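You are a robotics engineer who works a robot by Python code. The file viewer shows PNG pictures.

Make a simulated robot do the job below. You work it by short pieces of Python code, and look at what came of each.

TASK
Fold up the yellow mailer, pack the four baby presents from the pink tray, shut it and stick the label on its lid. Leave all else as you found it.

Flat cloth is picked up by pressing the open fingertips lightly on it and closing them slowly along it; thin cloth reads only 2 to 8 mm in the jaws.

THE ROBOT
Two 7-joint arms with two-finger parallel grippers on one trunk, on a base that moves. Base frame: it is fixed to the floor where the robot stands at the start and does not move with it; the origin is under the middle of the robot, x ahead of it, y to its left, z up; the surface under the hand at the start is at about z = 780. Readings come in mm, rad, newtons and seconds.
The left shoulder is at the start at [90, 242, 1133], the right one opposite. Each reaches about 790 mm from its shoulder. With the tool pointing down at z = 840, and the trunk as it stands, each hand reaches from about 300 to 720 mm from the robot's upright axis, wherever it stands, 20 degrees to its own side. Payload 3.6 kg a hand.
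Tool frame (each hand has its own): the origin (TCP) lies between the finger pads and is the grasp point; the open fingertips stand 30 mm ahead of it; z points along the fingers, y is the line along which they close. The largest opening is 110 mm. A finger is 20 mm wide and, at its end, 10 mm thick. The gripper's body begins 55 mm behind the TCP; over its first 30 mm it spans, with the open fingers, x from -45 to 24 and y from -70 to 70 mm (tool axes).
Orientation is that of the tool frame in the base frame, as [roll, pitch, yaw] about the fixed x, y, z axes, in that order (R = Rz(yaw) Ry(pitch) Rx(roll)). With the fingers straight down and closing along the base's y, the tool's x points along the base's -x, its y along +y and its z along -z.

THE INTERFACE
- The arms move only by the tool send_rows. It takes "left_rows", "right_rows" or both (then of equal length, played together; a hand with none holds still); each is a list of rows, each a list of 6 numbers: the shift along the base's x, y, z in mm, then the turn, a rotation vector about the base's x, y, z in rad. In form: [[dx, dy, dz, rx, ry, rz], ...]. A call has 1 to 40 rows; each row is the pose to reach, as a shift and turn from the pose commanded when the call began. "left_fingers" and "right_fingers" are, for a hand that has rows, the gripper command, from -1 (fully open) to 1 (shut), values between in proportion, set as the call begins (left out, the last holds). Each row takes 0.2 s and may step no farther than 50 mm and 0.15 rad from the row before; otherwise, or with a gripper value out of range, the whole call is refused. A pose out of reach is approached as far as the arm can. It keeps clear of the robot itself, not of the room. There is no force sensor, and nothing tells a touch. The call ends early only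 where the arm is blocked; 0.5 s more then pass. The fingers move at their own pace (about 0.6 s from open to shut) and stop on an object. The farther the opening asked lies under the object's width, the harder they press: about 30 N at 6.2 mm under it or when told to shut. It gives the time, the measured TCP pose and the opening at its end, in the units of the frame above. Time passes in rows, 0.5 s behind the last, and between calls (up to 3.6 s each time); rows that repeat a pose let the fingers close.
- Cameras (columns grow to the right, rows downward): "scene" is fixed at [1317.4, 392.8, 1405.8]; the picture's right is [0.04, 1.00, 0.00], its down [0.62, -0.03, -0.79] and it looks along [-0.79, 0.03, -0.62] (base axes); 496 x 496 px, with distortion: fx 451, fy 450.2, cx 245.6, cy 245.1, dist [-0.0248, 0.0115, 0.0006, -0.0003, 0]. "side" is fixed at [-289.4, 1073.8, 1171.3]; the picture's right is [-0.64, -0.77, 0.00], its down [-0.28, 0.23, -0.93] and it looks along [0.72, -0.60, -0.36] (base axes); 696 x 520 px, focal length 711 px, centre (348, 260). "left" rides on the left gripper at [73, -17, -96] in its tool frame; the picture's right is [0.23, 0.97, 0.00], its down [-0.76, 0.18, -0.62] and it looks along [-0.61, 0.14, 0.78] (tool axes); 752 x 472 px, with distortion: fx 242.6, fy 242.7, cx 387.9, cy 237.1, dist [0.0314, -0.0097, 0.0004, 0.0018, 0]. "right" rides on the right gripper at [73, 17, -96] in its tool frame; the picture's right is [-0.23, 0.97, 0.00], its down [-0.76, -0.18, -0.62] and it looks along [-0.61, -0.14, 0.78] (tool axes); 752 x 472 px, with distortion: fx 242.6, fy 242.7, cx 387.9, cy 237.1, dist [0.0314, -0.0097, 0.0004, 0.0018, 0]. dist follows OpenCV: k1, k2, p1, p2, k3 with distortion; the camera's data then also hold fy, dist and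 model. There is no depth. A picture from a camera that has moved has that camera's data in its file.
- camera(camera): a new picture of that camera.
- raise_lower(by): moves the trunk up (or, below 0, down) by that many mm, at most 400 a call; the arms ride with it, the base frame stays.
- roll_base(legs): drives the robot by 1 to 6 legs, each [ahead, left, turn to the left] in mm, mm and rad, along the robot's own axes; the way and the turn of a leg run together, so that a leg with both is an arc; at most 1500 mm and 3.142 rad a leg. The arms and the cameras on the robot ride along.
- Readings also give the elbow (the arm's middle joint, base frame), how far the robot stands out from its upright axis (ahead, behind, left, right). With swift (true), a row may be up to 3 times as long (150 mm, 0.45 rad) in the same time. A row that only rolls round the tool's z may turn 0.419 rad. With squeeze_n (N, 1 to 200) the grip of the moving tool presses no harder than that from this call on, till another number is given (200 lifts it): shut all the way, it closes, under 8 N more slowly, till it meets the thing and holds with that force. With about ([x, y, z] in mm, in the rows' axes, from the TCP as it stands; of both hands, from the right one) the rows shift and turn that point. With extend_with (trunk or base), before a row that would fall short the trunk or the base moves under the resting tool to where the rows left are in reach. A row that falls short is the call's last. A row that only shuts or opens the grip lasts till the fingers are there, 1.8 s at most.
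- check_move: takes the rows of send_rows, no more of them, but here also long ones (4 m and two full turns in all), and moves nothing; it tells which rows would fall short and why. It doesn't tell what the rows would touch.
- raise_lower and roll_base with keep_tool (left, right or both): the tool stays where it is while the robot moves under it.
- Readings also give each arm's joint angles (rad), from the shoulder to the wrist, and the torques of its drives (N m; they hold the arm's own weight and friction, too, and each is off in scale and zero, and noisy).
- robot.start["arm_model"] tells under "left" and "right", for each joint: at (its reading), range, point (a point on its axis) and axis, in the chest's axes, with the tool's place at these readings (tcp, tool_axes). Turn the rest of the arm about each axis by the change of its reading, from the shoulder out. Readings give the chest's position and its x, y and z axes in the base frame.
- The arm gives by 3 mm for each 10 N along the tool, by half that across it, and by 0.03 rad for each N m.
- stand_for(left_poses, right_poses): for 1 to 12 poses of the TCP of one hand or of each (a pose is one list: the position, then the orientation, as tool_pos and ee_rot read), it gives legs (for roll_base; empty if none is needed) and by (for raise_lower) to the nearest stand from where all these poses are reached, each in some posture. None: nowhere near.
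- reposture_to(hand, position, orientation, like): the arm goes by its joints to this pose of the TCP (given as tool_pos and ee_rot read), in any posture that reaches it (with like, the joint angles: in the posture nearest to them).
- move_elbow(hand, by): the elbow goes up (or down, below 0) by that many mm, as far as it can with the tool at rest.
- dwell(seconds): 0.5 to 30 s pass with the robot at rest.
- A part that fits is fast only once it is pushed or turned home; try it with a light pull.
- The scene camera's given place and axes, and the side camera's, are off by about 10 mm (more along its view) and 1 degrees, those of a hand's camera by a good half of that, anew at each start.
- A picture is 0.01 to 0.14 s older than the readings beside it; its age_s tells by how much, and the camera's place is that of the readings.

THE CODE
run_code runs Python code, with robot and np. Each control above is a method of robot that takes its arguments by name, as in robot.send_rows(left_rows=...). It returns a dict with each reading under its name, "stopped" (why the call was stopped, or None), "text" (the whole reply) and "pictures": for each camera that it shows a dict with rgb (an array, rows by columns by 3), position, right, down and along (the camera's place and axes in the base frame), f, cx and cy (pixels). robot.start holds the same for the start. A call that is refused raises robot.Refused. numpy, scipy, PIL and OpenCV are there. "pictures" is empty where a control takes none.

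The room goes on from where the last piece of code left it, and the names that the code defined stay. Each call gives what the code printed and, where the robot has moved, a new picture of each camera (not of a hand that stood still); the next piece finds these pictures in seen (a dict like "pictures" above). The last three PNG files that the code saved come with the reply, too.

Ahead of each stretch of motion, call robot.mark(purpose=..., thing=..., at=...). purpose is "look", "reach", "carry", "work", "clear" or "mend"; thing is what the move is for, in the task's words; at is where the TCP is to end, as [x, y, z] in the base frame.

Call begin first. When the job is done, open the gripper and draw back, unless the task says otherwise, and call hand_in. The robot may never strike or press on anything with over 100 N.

Request:
begin()

```text
The code runs in /workdir/runs/start0.
clock: 0.0
left_tool_pos: [394.7, 370.3, 926.2]
left_ee_rot: [3.14, -0.002, -3.141]
left_width: 109.7
left_joint angles: [0.852, 1.33, -0.613, 2.176, 2.185, -2.138, 1.478]
left_joint torques: [7.51, 8.0, 5.77, 0.56, -0.01, -0.11, -0.01]
left_elbow: [162.3, 541.3, 1075.6]
right_tool_pos: [411.7, 22.6, 953.2]
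right_ee_rot: [-3.142, 0.0, -3.141]
right_width: 110.0
right_joint angles: [1.934, 0.168, -1.703, 1.817, -1.963, 1.719, -2.037]
right_joint torques: [13.1, 0.98, 7.79, -1.26, -0.04, -0.23, 0.09]
right_elbow: [396.8, -266.1, 1181.7]
trunk travel left (down, up): [-250.0, 513.0]
robot x, y, heading: [0.3, -0.9, -0.001]
stands out: [475.0, 275.0, 614.0, 320.0]
chest position: [71.6, 0.6, 1136.0]
chest axes: [[0.9805, 0.0, -0.1965], [0.0, 1.0, -0.0002], [0.1965, 0.0002, 0.9805]]
at 0 s; pictures: scene, right, left, side
```

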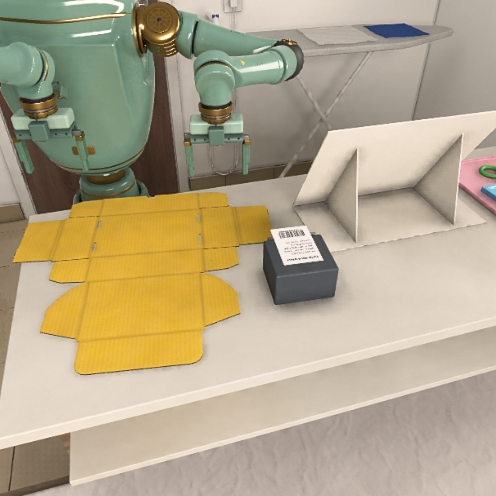

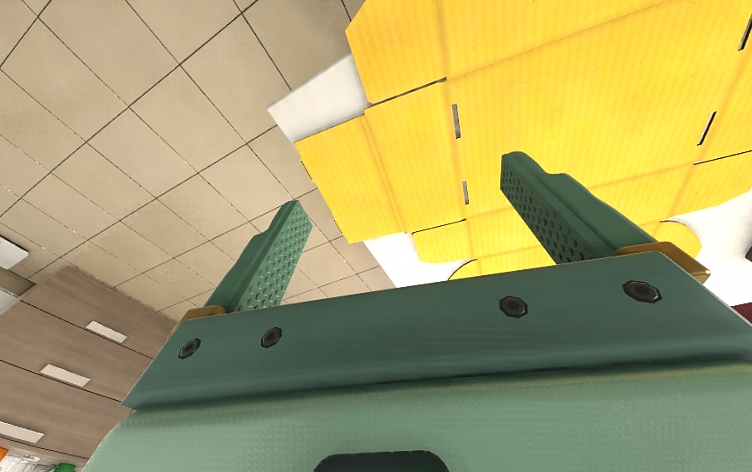

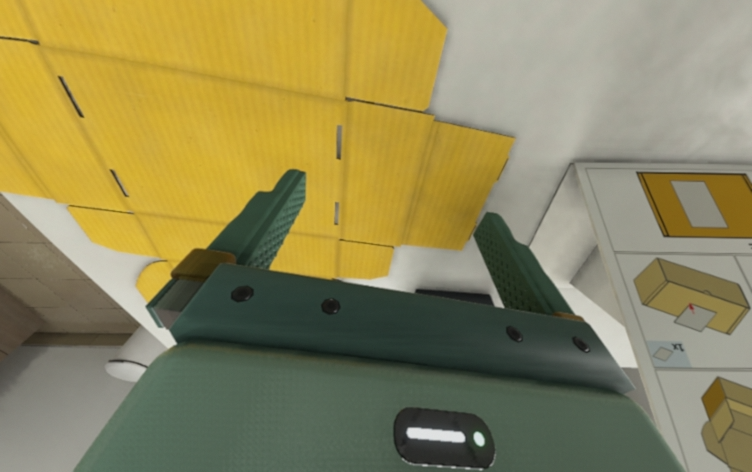

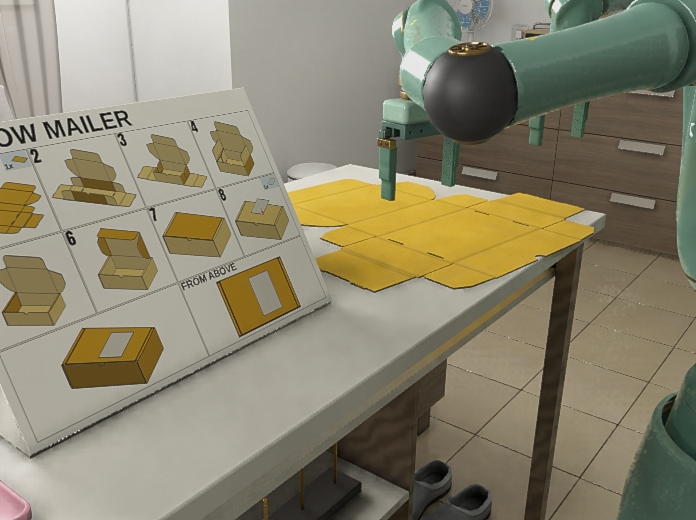

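```python
import cv2, json
from PIL import Image
S=robot.start
print(S.keys())
for k,v in S.items():
    if k not in('pictures','text'): print(k, v)
for k,p in S['pictures'].items():
    print(k,{a:b for a,b in p.items() if a!='rgb'})
def crop(p,box,s,name):
    im=Image.fromarray(p['rgb']).crop(box)
    im=im.resize((int(im.width*s),int(im.height*s)),Image.LANCZOS); im.save(name)
P0=S['pictures']
crop(P0['side'],(0,80,340,460),3.5,'a.png')
crop(P0['scene'],(0,110,496,420),3,'b.png')
crop(P0['side'],(270,150,620,310),4,'c.png')
```

```text
dict_keys(['stopped', 'text', 'clock', 'left_tool_pos', 'left_ee_rot', 'left_width', 'left_joint angles', 'left_joint torques', 'left_elbow', 'right_tool_pos', 'right_ee_rot', 'right_width', 'right_joint angles', 'right_joint torques', 'right_elbow', 'trunk travel left (down, up)', 'robot x, y, heading', 'stands out', 'chest position', 'chest axes', 'pictures', 'arm_model'])
stopped None
clock 0.0
left_tool_pos [394.7, 370.3, 926.2]
left_ee_rot [3.14, -0.002, -3.141]
left_width 109.7
left_joint angles [0.852, 1.33, -0.613, 2.176, 2.185, -2.138, 1.478]
left_joint torques [7.51, 8.0, 5.77, 0.56, -0.01, -0.11, -0.01]
left_elbow [162.3, 541.3, 1075.6]
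right_tool_pos [411.7, 22.6, 953.2]
right_ee_rot [-3.142, 0.0, -3.141]
right_width 110.0
right_joint angles [1.934, 0.168, -1.703, 1.817, -1.963, 1.719, -2.037]
right_joint torques [13.1, 0.98, 7.79, -1.26, -0.04, -0.23, 0.09]
right_elbow [396.8, -266.1, 1181.7]
trunk travel left (down, up) [-250.0, 513.0]
robot x, y, heading [0.3, -0.9, -0.001]
stands out [475.0, 275.0, 614.0, 320.0]
chest position [71.6, 0.6, 1136.0]
chest axes [[0.9805, 0.0, -0.1965], [0.0, 1.0, -0.0002], [0.1965, 0.0002, 0.9805]]
arm_model {'left': {'at': [0.85102, 1.33064, -0.61261, 2.17677, 2.18445, -2.13785, 1.47829], 'range': [[-1.15192, 2.96706], [-0.40143, 2.56563], [-2.56563, 2.56563], [0.03491, 2.51327], [-2.86234, 2.86234], [-2.86234, 2.86234], [-3.00197, 3.00197]], 'point': [[19.3, 173.5, 0.2], [19.3, 241.5, 0.2], [36.1, 332.4, -14.4], [103.1, 540.6, -41.4], [186.6, 500.2, -14.1], [321.0, 369.9, 43.3], [331.8, 369.9, -10.7]], 'axis': [[0.0, -1.0, -0.0002], [0.6588, -0.0001, 0.7524], [-0.1789, -0.9713, 0.1565], [0.2191, -0.1944, -0.9561], [-0.6865, 0.6657, -0.2926], [-0.9435, -0.0802, 0.3216], [-0.1959, -0.0001, 0.9806]], 'slides': [False, False, False, False, False, False, False], 'tcp': [358.3, 369.9, -143.1], 'tool_axes': [[-0.9806, -0.0003, -0.1959], [-0.0003, 1.0, 0.0], [0.1959, 0.0001, -0.9806]]}, 'right': {'at': [1.93295, 0.16668, -1.70274, 1.81759, -1.96332, 1.71915, -2.03662], 'range': [[-1.15192, 2.96706], [-0.40143, 2.56563], [-2.56563, 2.56563], [0.03491, 2.51327], [-2.86234, 2.86234], [-2.86234, 2.86234], [-3.00197, 3.00197]], 'point': [[19.3, -173.9, 0.1], [19.3, -241.9, 0.1], [105.6, -257.5, 32.9], [312.8, -265.2, 107.4], [337.5, -171.8, 103.2], [331.5, 21.8, 74.2], [342.3, 21.8, 20.3]], 'axis': [[0.0, -1.0, -0.0002], [0.3548, 0.0002, -0.9349], [0.922, -0.166, 0.3499], [-0.3314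, 0.1296, 0.9346], [-0.0309, 0.9885, -0.148], [-0.6602, 0.3892, -0.6424], [0.1966, 0.0003, -0.9805]], 'slides': [False, False, False, False, False, False, False], 'tcp': [368.8, 21.8, -112.1], 'tool_axes': [[-0.9805, 0.0001, -0.1966], [0.0, 1.0, 0.0003], [0.1966, 0.0003, -0.9805]]}}
scene {'position': array([1317.4,  392.8, 1405.8]), 'right': array([0.043 , 0.9991, 0.    ]), 'down': array([ 0.6177, -0.0266, -0.786 ]), 'along': array([-0.7853,  0.0338, -0.6183]), 'f': 451.0, 'cx': 245.6, 'cy': 245.1, 'fy': 450.2, 'dist': array([-0.0248,  0.0115,  0.0006, -0.0003,  0.    ]), 'model': 'radial', 'age_s': 0.026}
right {'position': array([ 338.2,   38.5, 1049.2]), 'right': array([ 2.256e-01,  9.742e-01, -8.000e-04]), 'down': array([ 0.7621, -0.176 ,  0.623 ]), 'along': array([ 0.6069, -0.1412, -0.7822]), 'f': 242.6, 'cx': 387.9, 'cy': 237.1, 'fy': 242.7, 'dist': array([ 0.0314, -0.0097,  0.0004,  0.0018,  0.    ]), 'model': 'radial', 'age_s': 0.04}
left {'position': array([ 322.8,  354.6, 1020.7]), 'right': array([-2.272e-01,  9.739e-01,  3.000e-04]), 'down': array([0.7627, 0.1777, 0.622 ]), 'along': array([ 0.6057,  0.1415, -0.7831]), 'f': 242.6, 'cx': 387.9, 'cy': 237.1, 'fy': 242.7, 'dist': array([ 0.0314, -0.0097,  0.0004,  0.0018,  0.    ]), 'model': 'radial', 'age_s': 0.034}
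side {'position': array([-289.4, 1073.8, 1171.3]), 'right': array([-0.6412, -0.7674,  0.    ]), 'down': array([-0.2772,  0.2316, -0.9325]), 'along': array([ 0.7156, -0.5979, -0.3612]), 'f': 711.3, 'cx': 348.0, 'cy': 260.0, 'age_s': 0.057}
at 0 s; pictures: a.png, b.png, c.png
```

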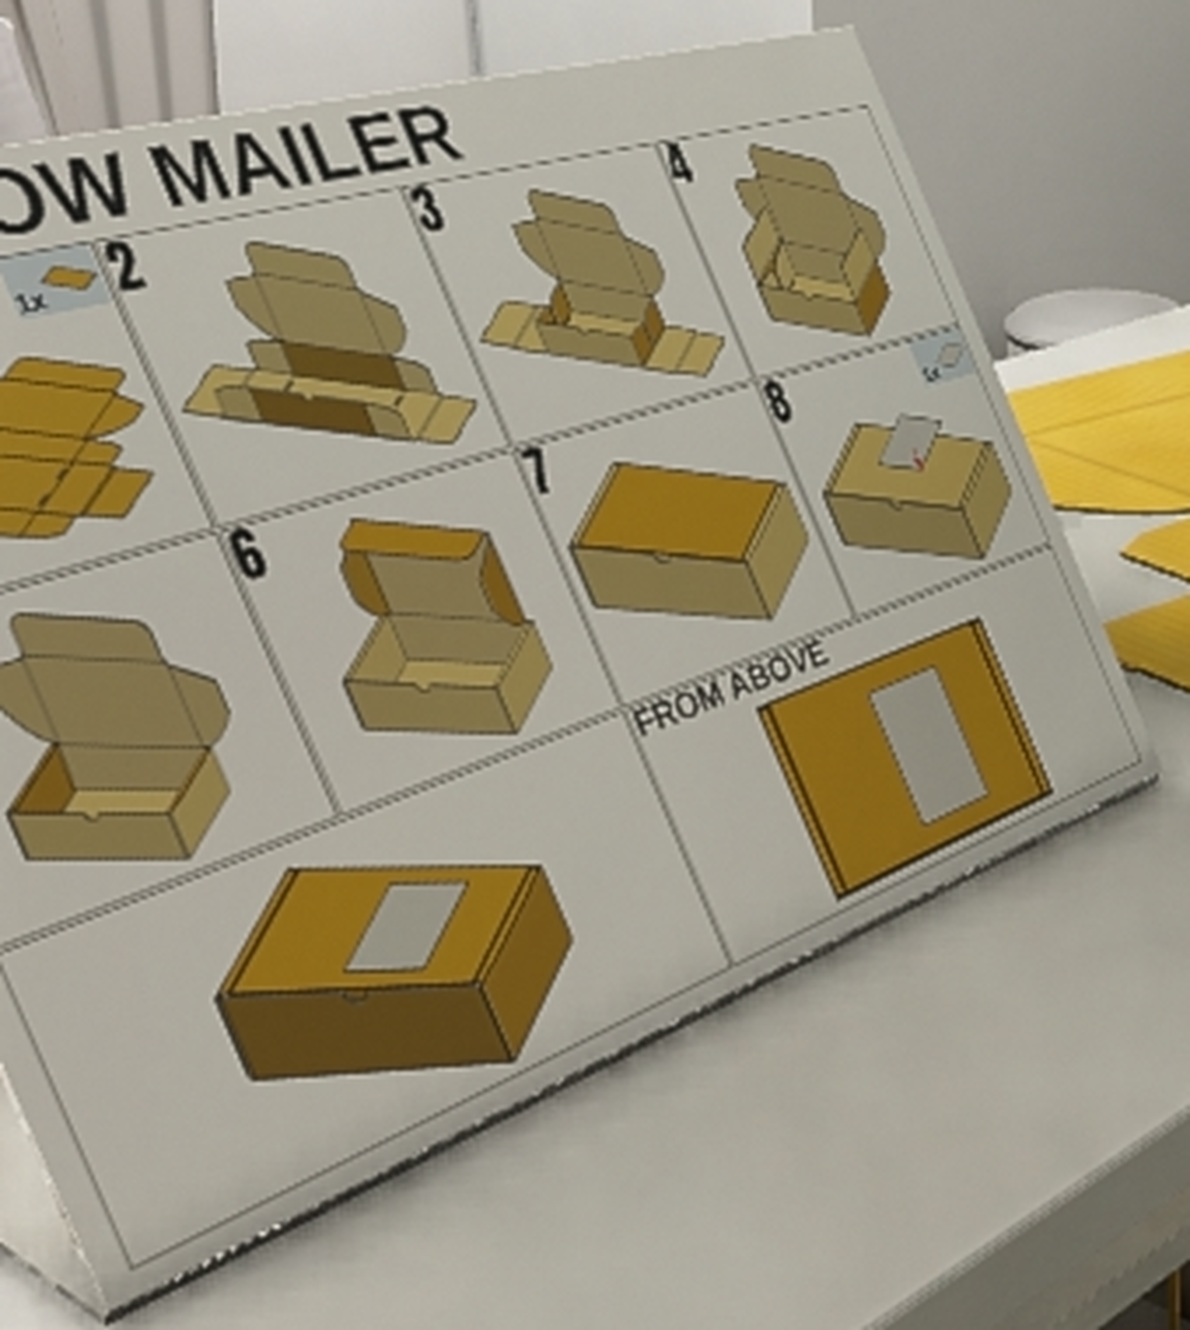

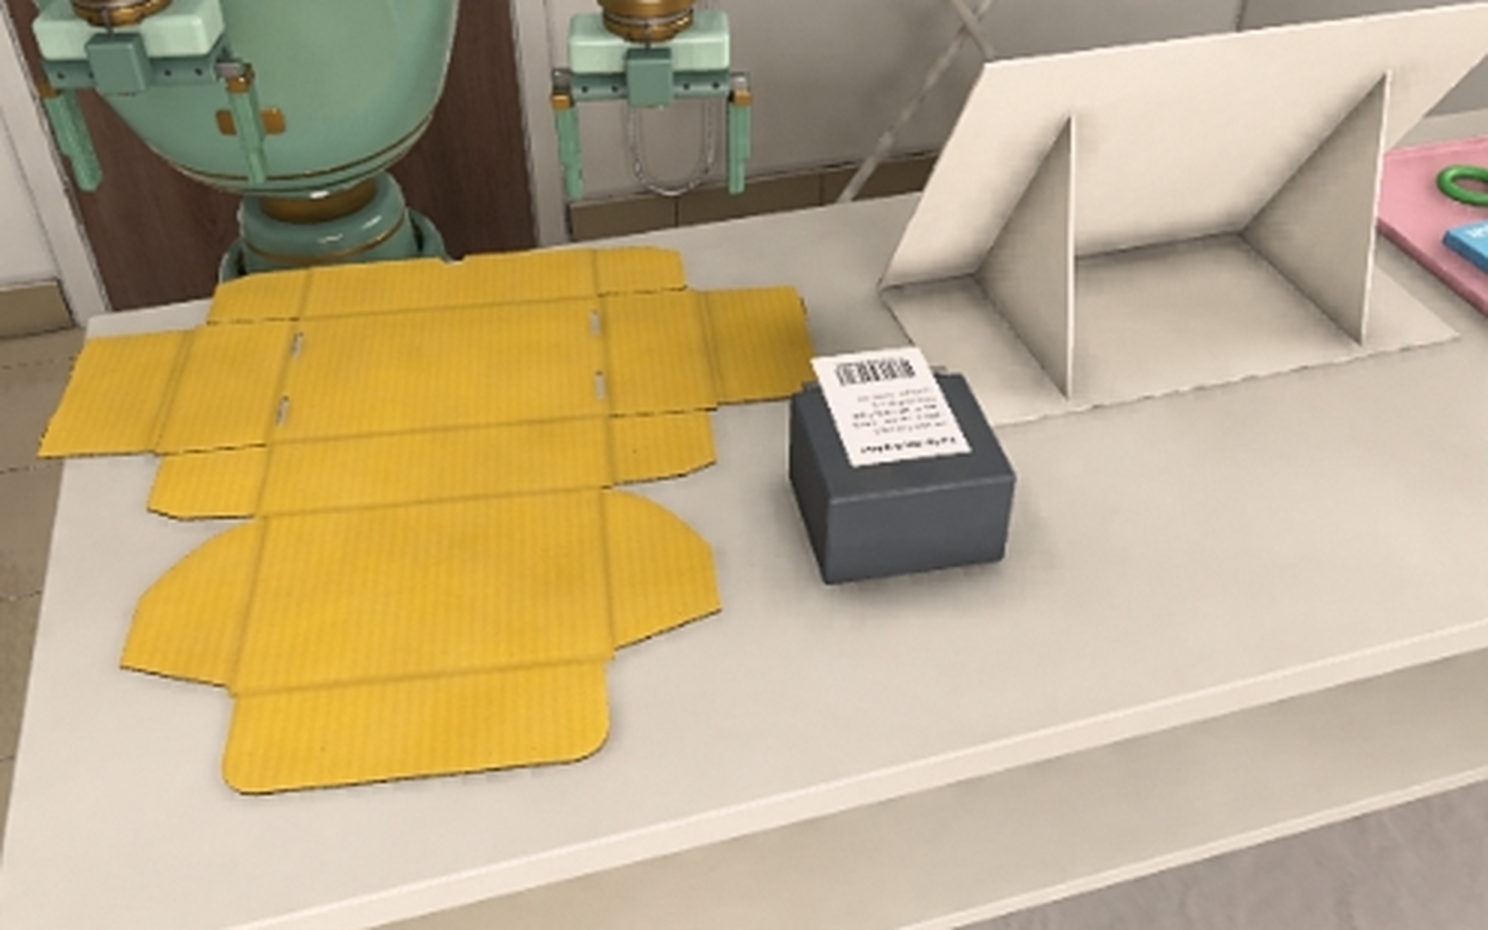

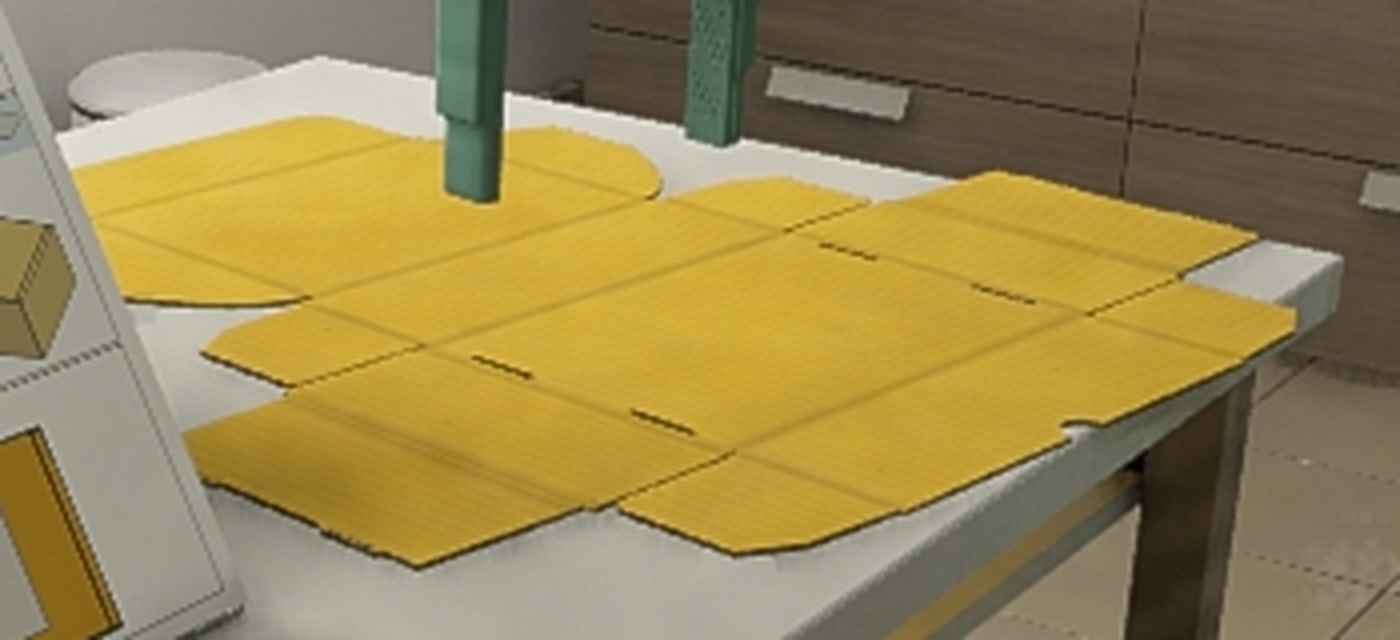

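```python
from scipy.spatial.transform import Rotation as Rot
from PIL import ImageDraw
def camK(p):
    return np.array([[p['f'],0,p['cx']],[0,p.get('fy',p['f']),p['cy']],[0,0,1.]]), np.array(p.get('dist',np.zeros(5)),float)
def camR(p): return np.array([p['right'],p['down'],p['along']],float)
def proj(p,X):
    X=np.atleast_2d(np.array(X,float)); K,d=camK(p)
    c=(X-p['position'])@camR(p).T
    x=c[:,0]/c[:,2]; y=c[:,1]/c[:,2]; r2=x*x+y*y
    k=1+d[0]*r2+d[1]*r2*r2+d[4]*r2**3
    xd=x*k+2*d[2]*x*y+d[3]*(r2+2*x*x); yd=y*k+d[2]*(r2+2*y*y)+2*d[3]*x*y
    uv=np.stack([K[0,0]*xd+K[0,2],K[1,1]*yd+K[1,2]],1)
    uv[(c[:,2]<=1)|(r2>4.2)]=-1e4
    return uv
def ray(p,uv):
    K,d=camK(p)
    n=cv2.undistortPointsIter(np.array(uv,float).reshape(-1,1,2),K,d,None,None,(3,50,1e-9)).reshape(-1,2)
    v=np.c_[n,np.ones(len(n))]@camR(p)
    return v/np.linalg.norm(v,axis=1)[:,None]
def back(p,uv,z):
    v=ray(p,uv); t=(z-p['position'][2])/v[:,2]
    return p['position']+v*t[:,None]
def tri(obs):
    A=np.zeros((3,3));b=np.zeros(3);R=[]
    for p,uv in obs:
        v=ray(p,uv)[0];M=np.eye(3)-np.outer(v,v);A+=M;b+=M@p['position'];R.append((M,p['position']))
    X=np.linalg.solve(A,b)
    return X,[round(float(np.linalg.norm(M@(X-c))),1) for M,c in R]
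def ortho(p,z,xr,yr,s,name=None,grid=50):
    # x up, y left
    xs=np.arange(xr[1],xr[0],-1/s); ys=np.arange(yr[1],yr[0],-1/s)
    Y,X=np.meshgrid(ys,xs)
    uv=proj(p,np.c_[X.ravel(),Y.ravel(),np.full(X.size,z)]).astype(np.float32)
    im=cv2.remap(p['rgb'],uv[:,0].reshape(X.shape),uv[:,1].reshape(X.shape),cv2.INTER_CUBIC)
    I=Image.fromarray(im); d=ImageDraw.Draw(I)
    if grid:
        for x in range(int(np.ceil(xr[0]/grid))*grid,int(xr[1]),grid):
            d.text((2,(xr[1]-x)*s-5),str(x),fill=(255,0,0))
            for y in range(int(np.ceil(yr[0]/grid))*grid,int(yr[1]),grid):
                u,v=(yr[1]-y)*s,(xr[1]-x)*s
                d.line([u-3,v,u+3,v],fill=(255,0,0)); d.line([u,v-3,u,v+3],fill=(255,0,0))
        for y in range(int(np.ceil(yr[0]/grid))*grid,int(yr[1]),grid):
            d.text(((yr[1]-y)*s-8,2),str(y),fill=(255,0,0))
    if name: I.save(name)
    return I
ortho(P0['scene'],782,(200,950),(-150,650),1.5,'a.png')
ortho(P0['left'],782,(200,950),(-150,650),1.5,'b.png')
ortho(P0['right'],782,(200,950),(-150,650),1.5,'c.png')
```

```text
at 0 s; pictures: a.png, b.png, c.png
```

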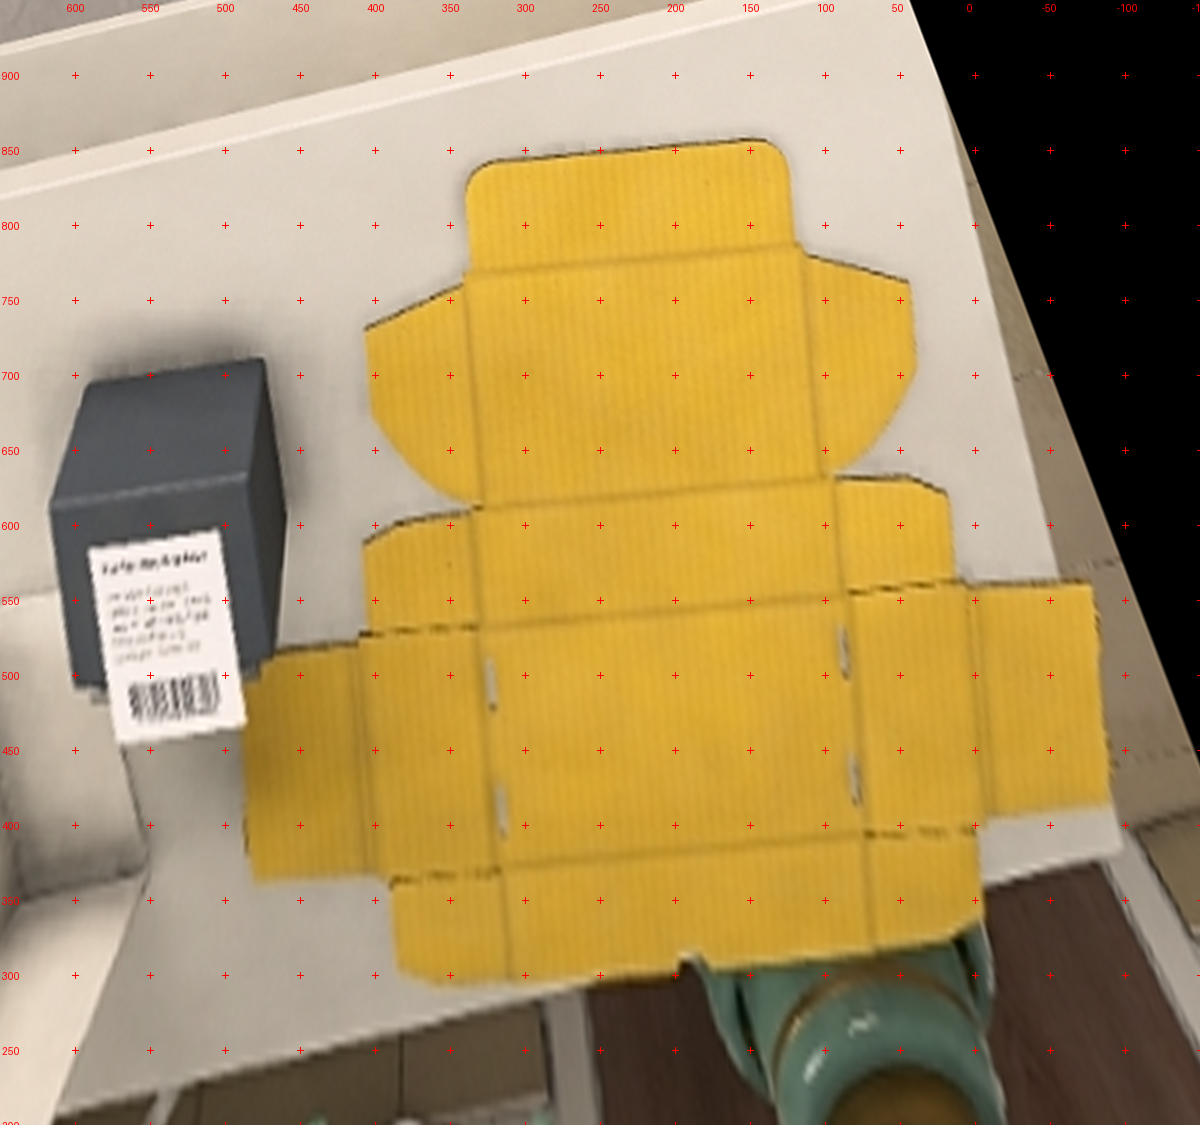

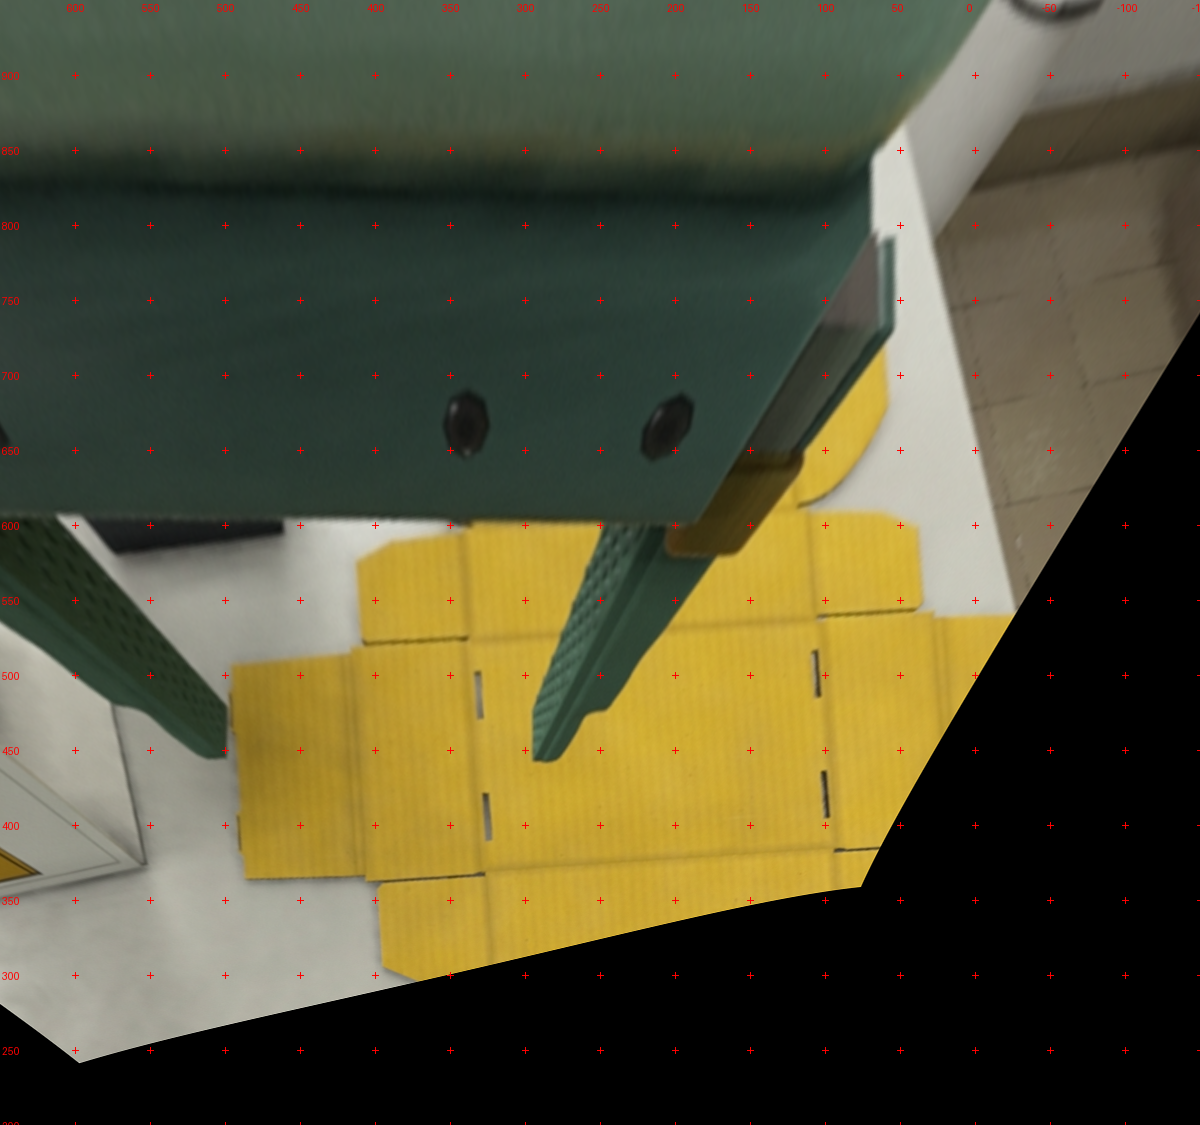

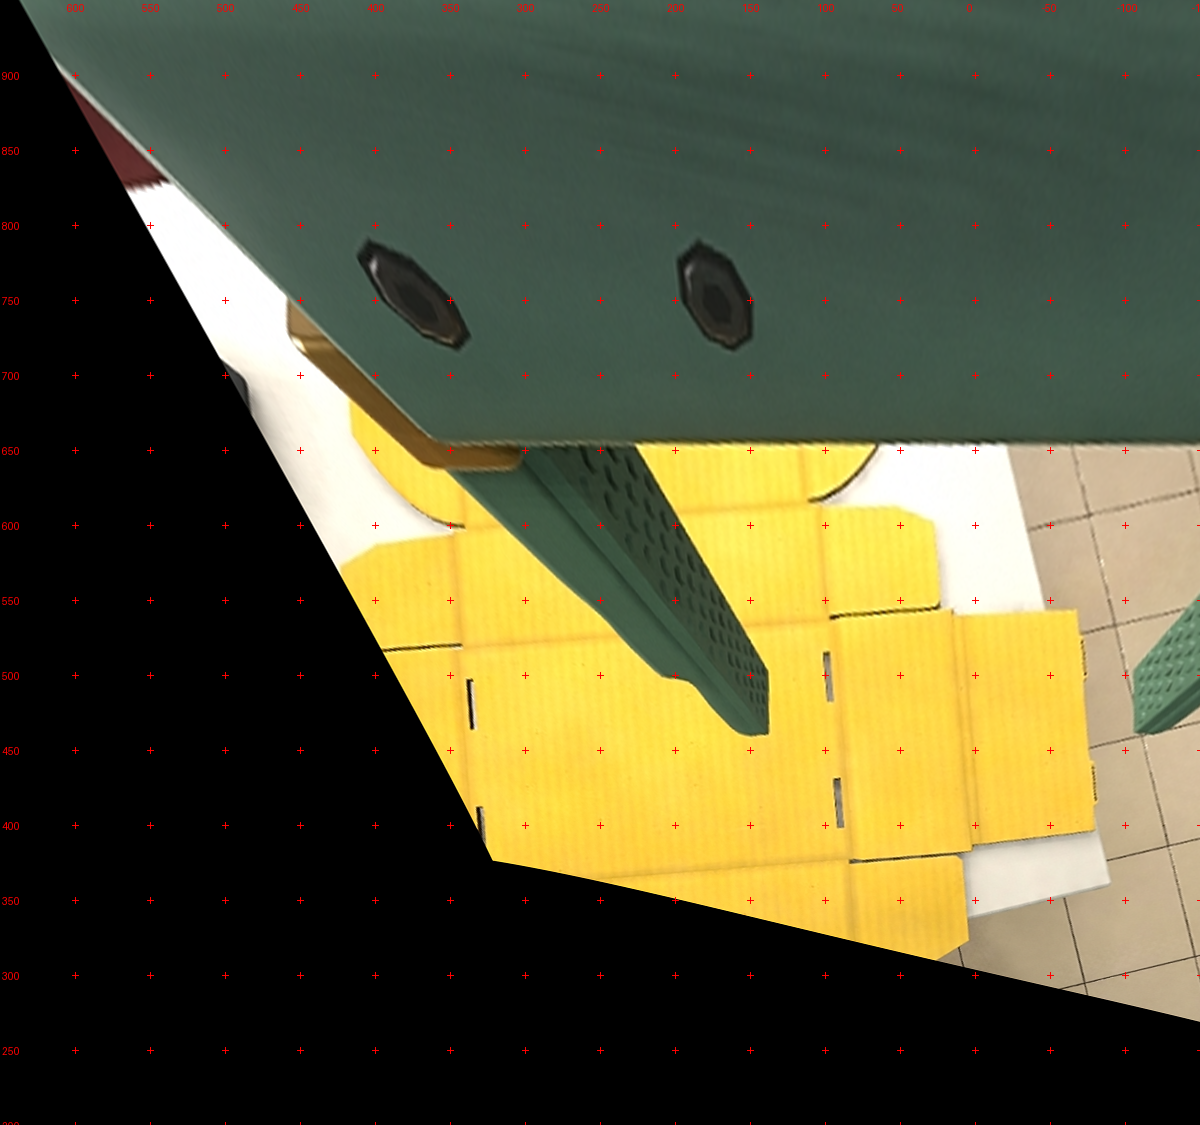

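```python
def zoom(p,box,s,name=None,step=10,pts=None):
    rgb=p['rgb'] if isinstance(p,dict) else p
    x0,y0,x1,y1=box
    M=np.array([[s,0,-x0*s],[0,s,-y0*s]],float)
    im=cv2.warpAffine(rgb,M,(int((x1-x0)*s),int((y1-y0)*s)),flags=cv2.INTER_CUBIC)
    I=Image.fromarray(im); d=ImageDraw.Draw(I)
    if step:
        for x in range(int(np.ceil(x0/step))*step,x1,step):
            d.line([(x-x0)*s,0,(x-x0)*s,6],fill=(255,0,0)); d.text(((x-x0)*s-8,7),str(x),fill=(255,0,0))
        for y in range(int(np.ceil(y0/step))*step,y1,step):
            d.line([0,(y-y0)*s,6,(y-y0)*s],fill=(255,0,0)); d.text((8,(y-y0)*s-5),str(y),fill=(255,0,0))
    if pts is not None:
        for u,v in pts:
            u,v=(u-x0)*s,(v-y0)*s
            d.ellipse([u-2,v-2,u+2,v+2],fill=(255,0,255))
    if name: I.save(name)
    return I
def toolR(rpy): return Rot.from_euler('xyz',rpy).as_matrix()
def tips(r,h):
    R=toolR(r[h+'_ee_rot']); t=np.array(r[h+'_tool_pos']); w=r[h+'_width']/2
    return np.array([t+R@np.array([x,s*(w+y),30]) for s in(-1,1) for x in(-10,10) for y in (0,10)])
zoom(P0['left'],(230,80,560,300),4,'a.png',20,proj(P0['left'],tips(S,'left')))
zoom(P0['right'],(250,60,580,280),4,'b.png',20,proj(P0['right'],tips(S,'right')))
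zoom(P0['left'],(0,0,330,300),4,'c.png',20)
```

```text
at 0 s; pictures: a.png, b.png, c.png
```

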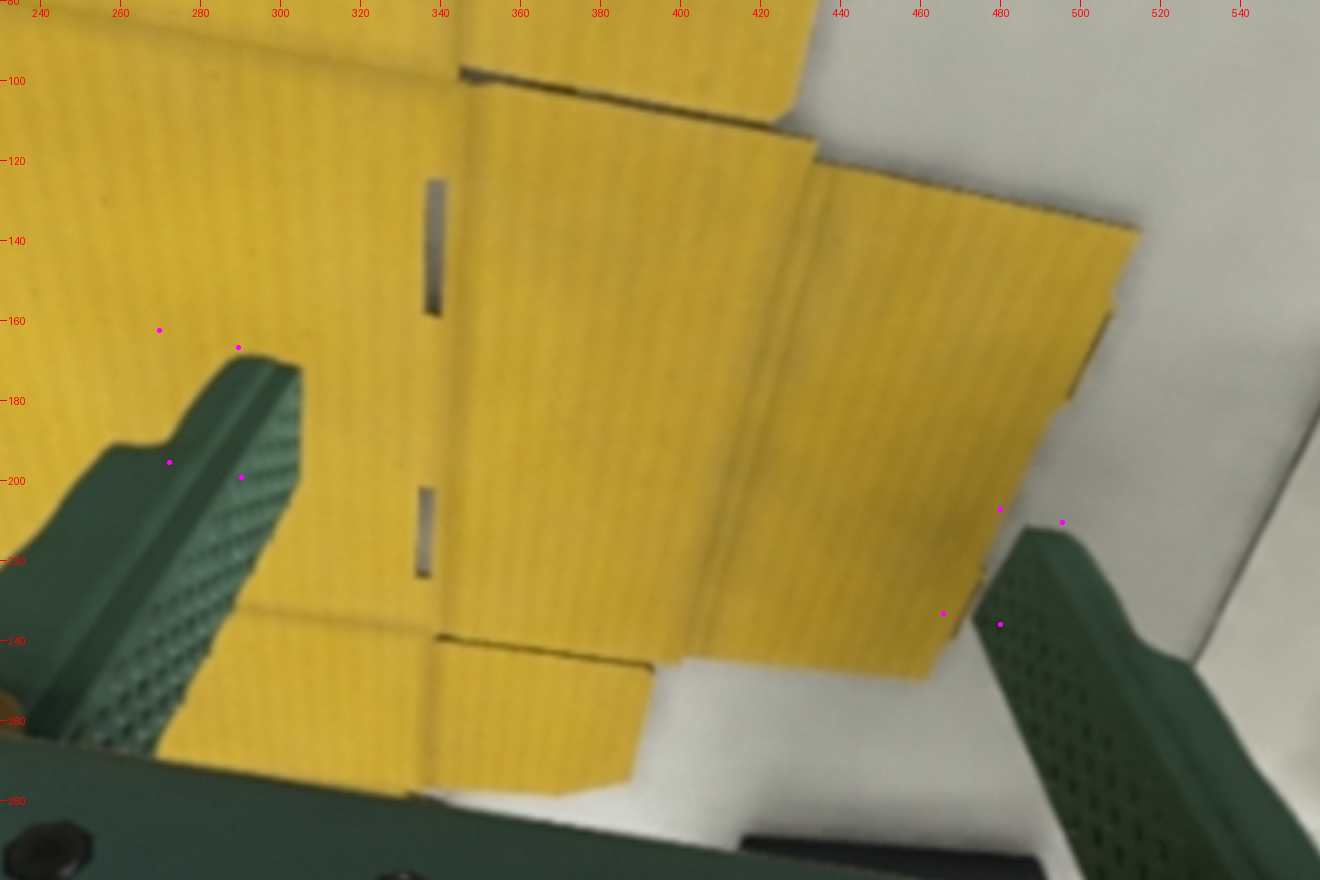

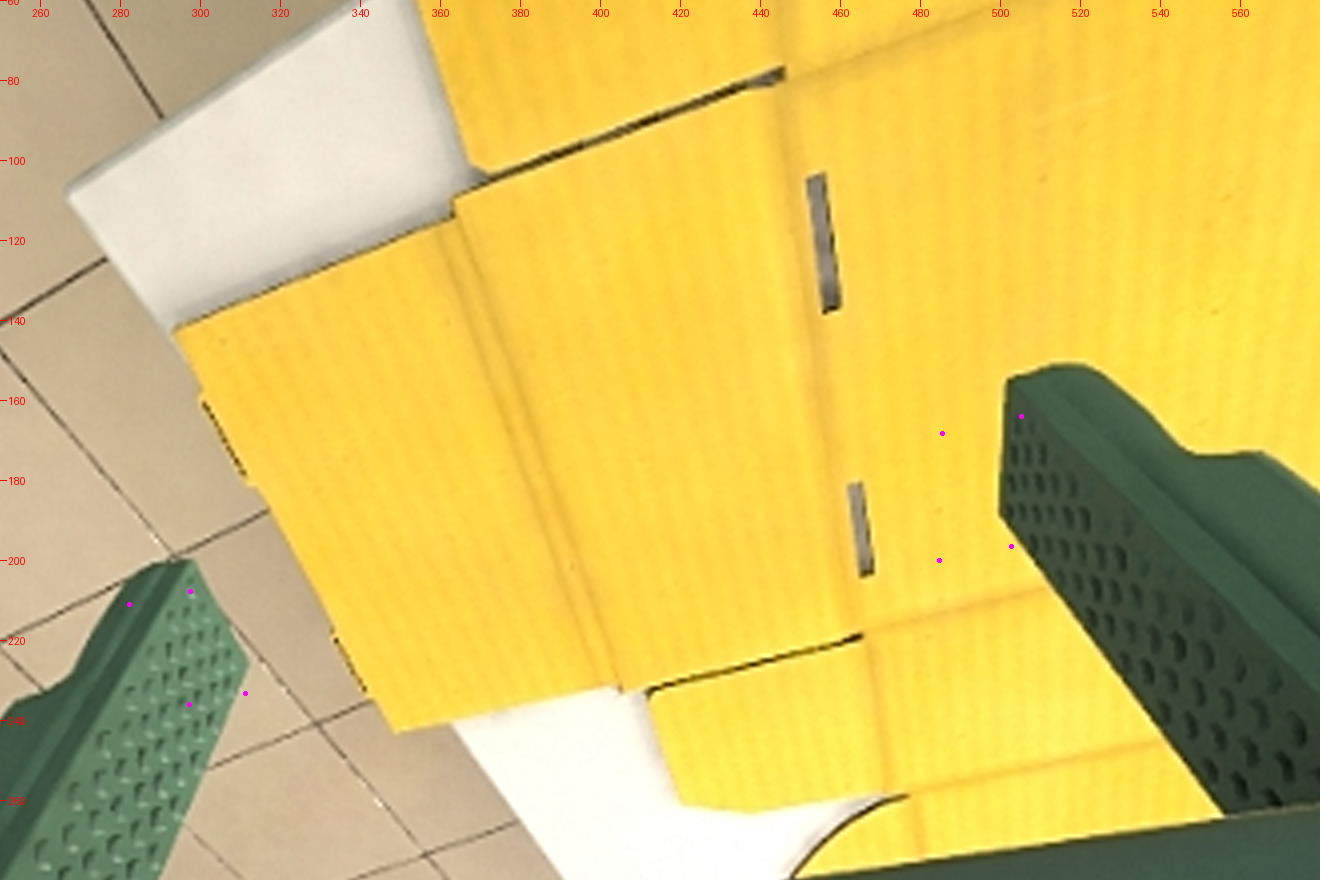

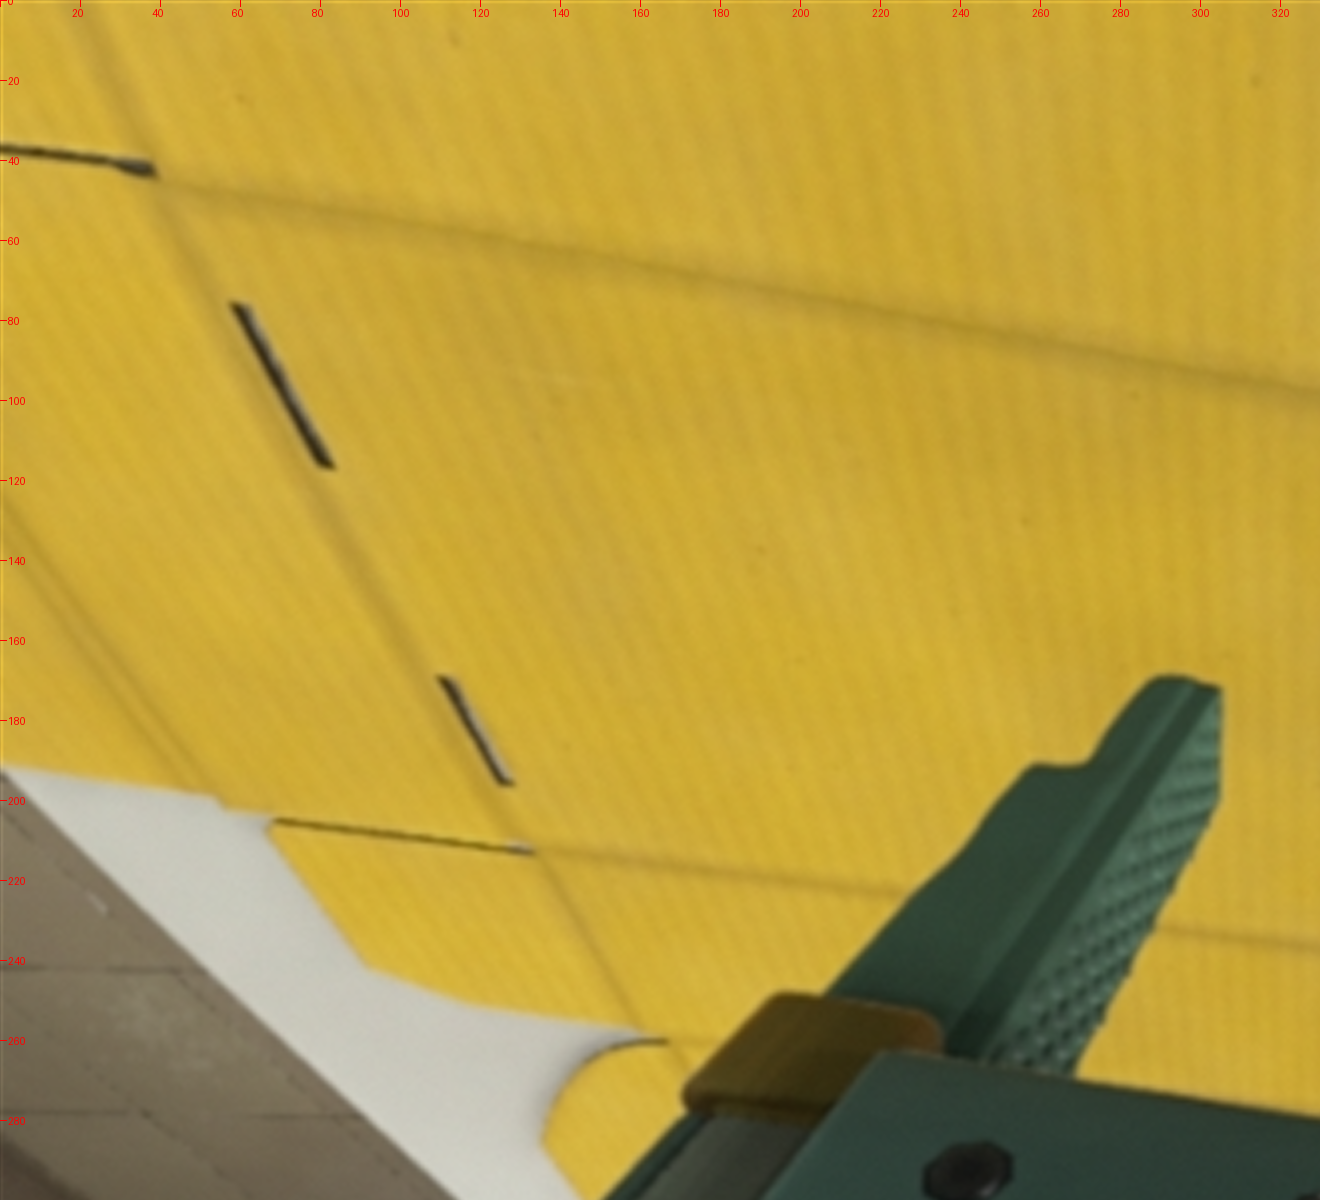

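```python
zoom(P0['right'],(560,0,752,300),4,'a.png',20)
zoom(P0['scene'],(0,110,290,385),5,'b.png',10,np.r_[proj(P0['scene'],tips(S,'left')),proj(P0['scene'],tips(S,'right'))])
zoom(P0['side'],(270,110,620,300),4.5,'c.png',10,np.r_[proj(P0['side'],tips(S,'left')),proj(P0['side'],tips(S,'right'))])
```

```text
at 0 s; pictures: a.png, b.png, c.png
```

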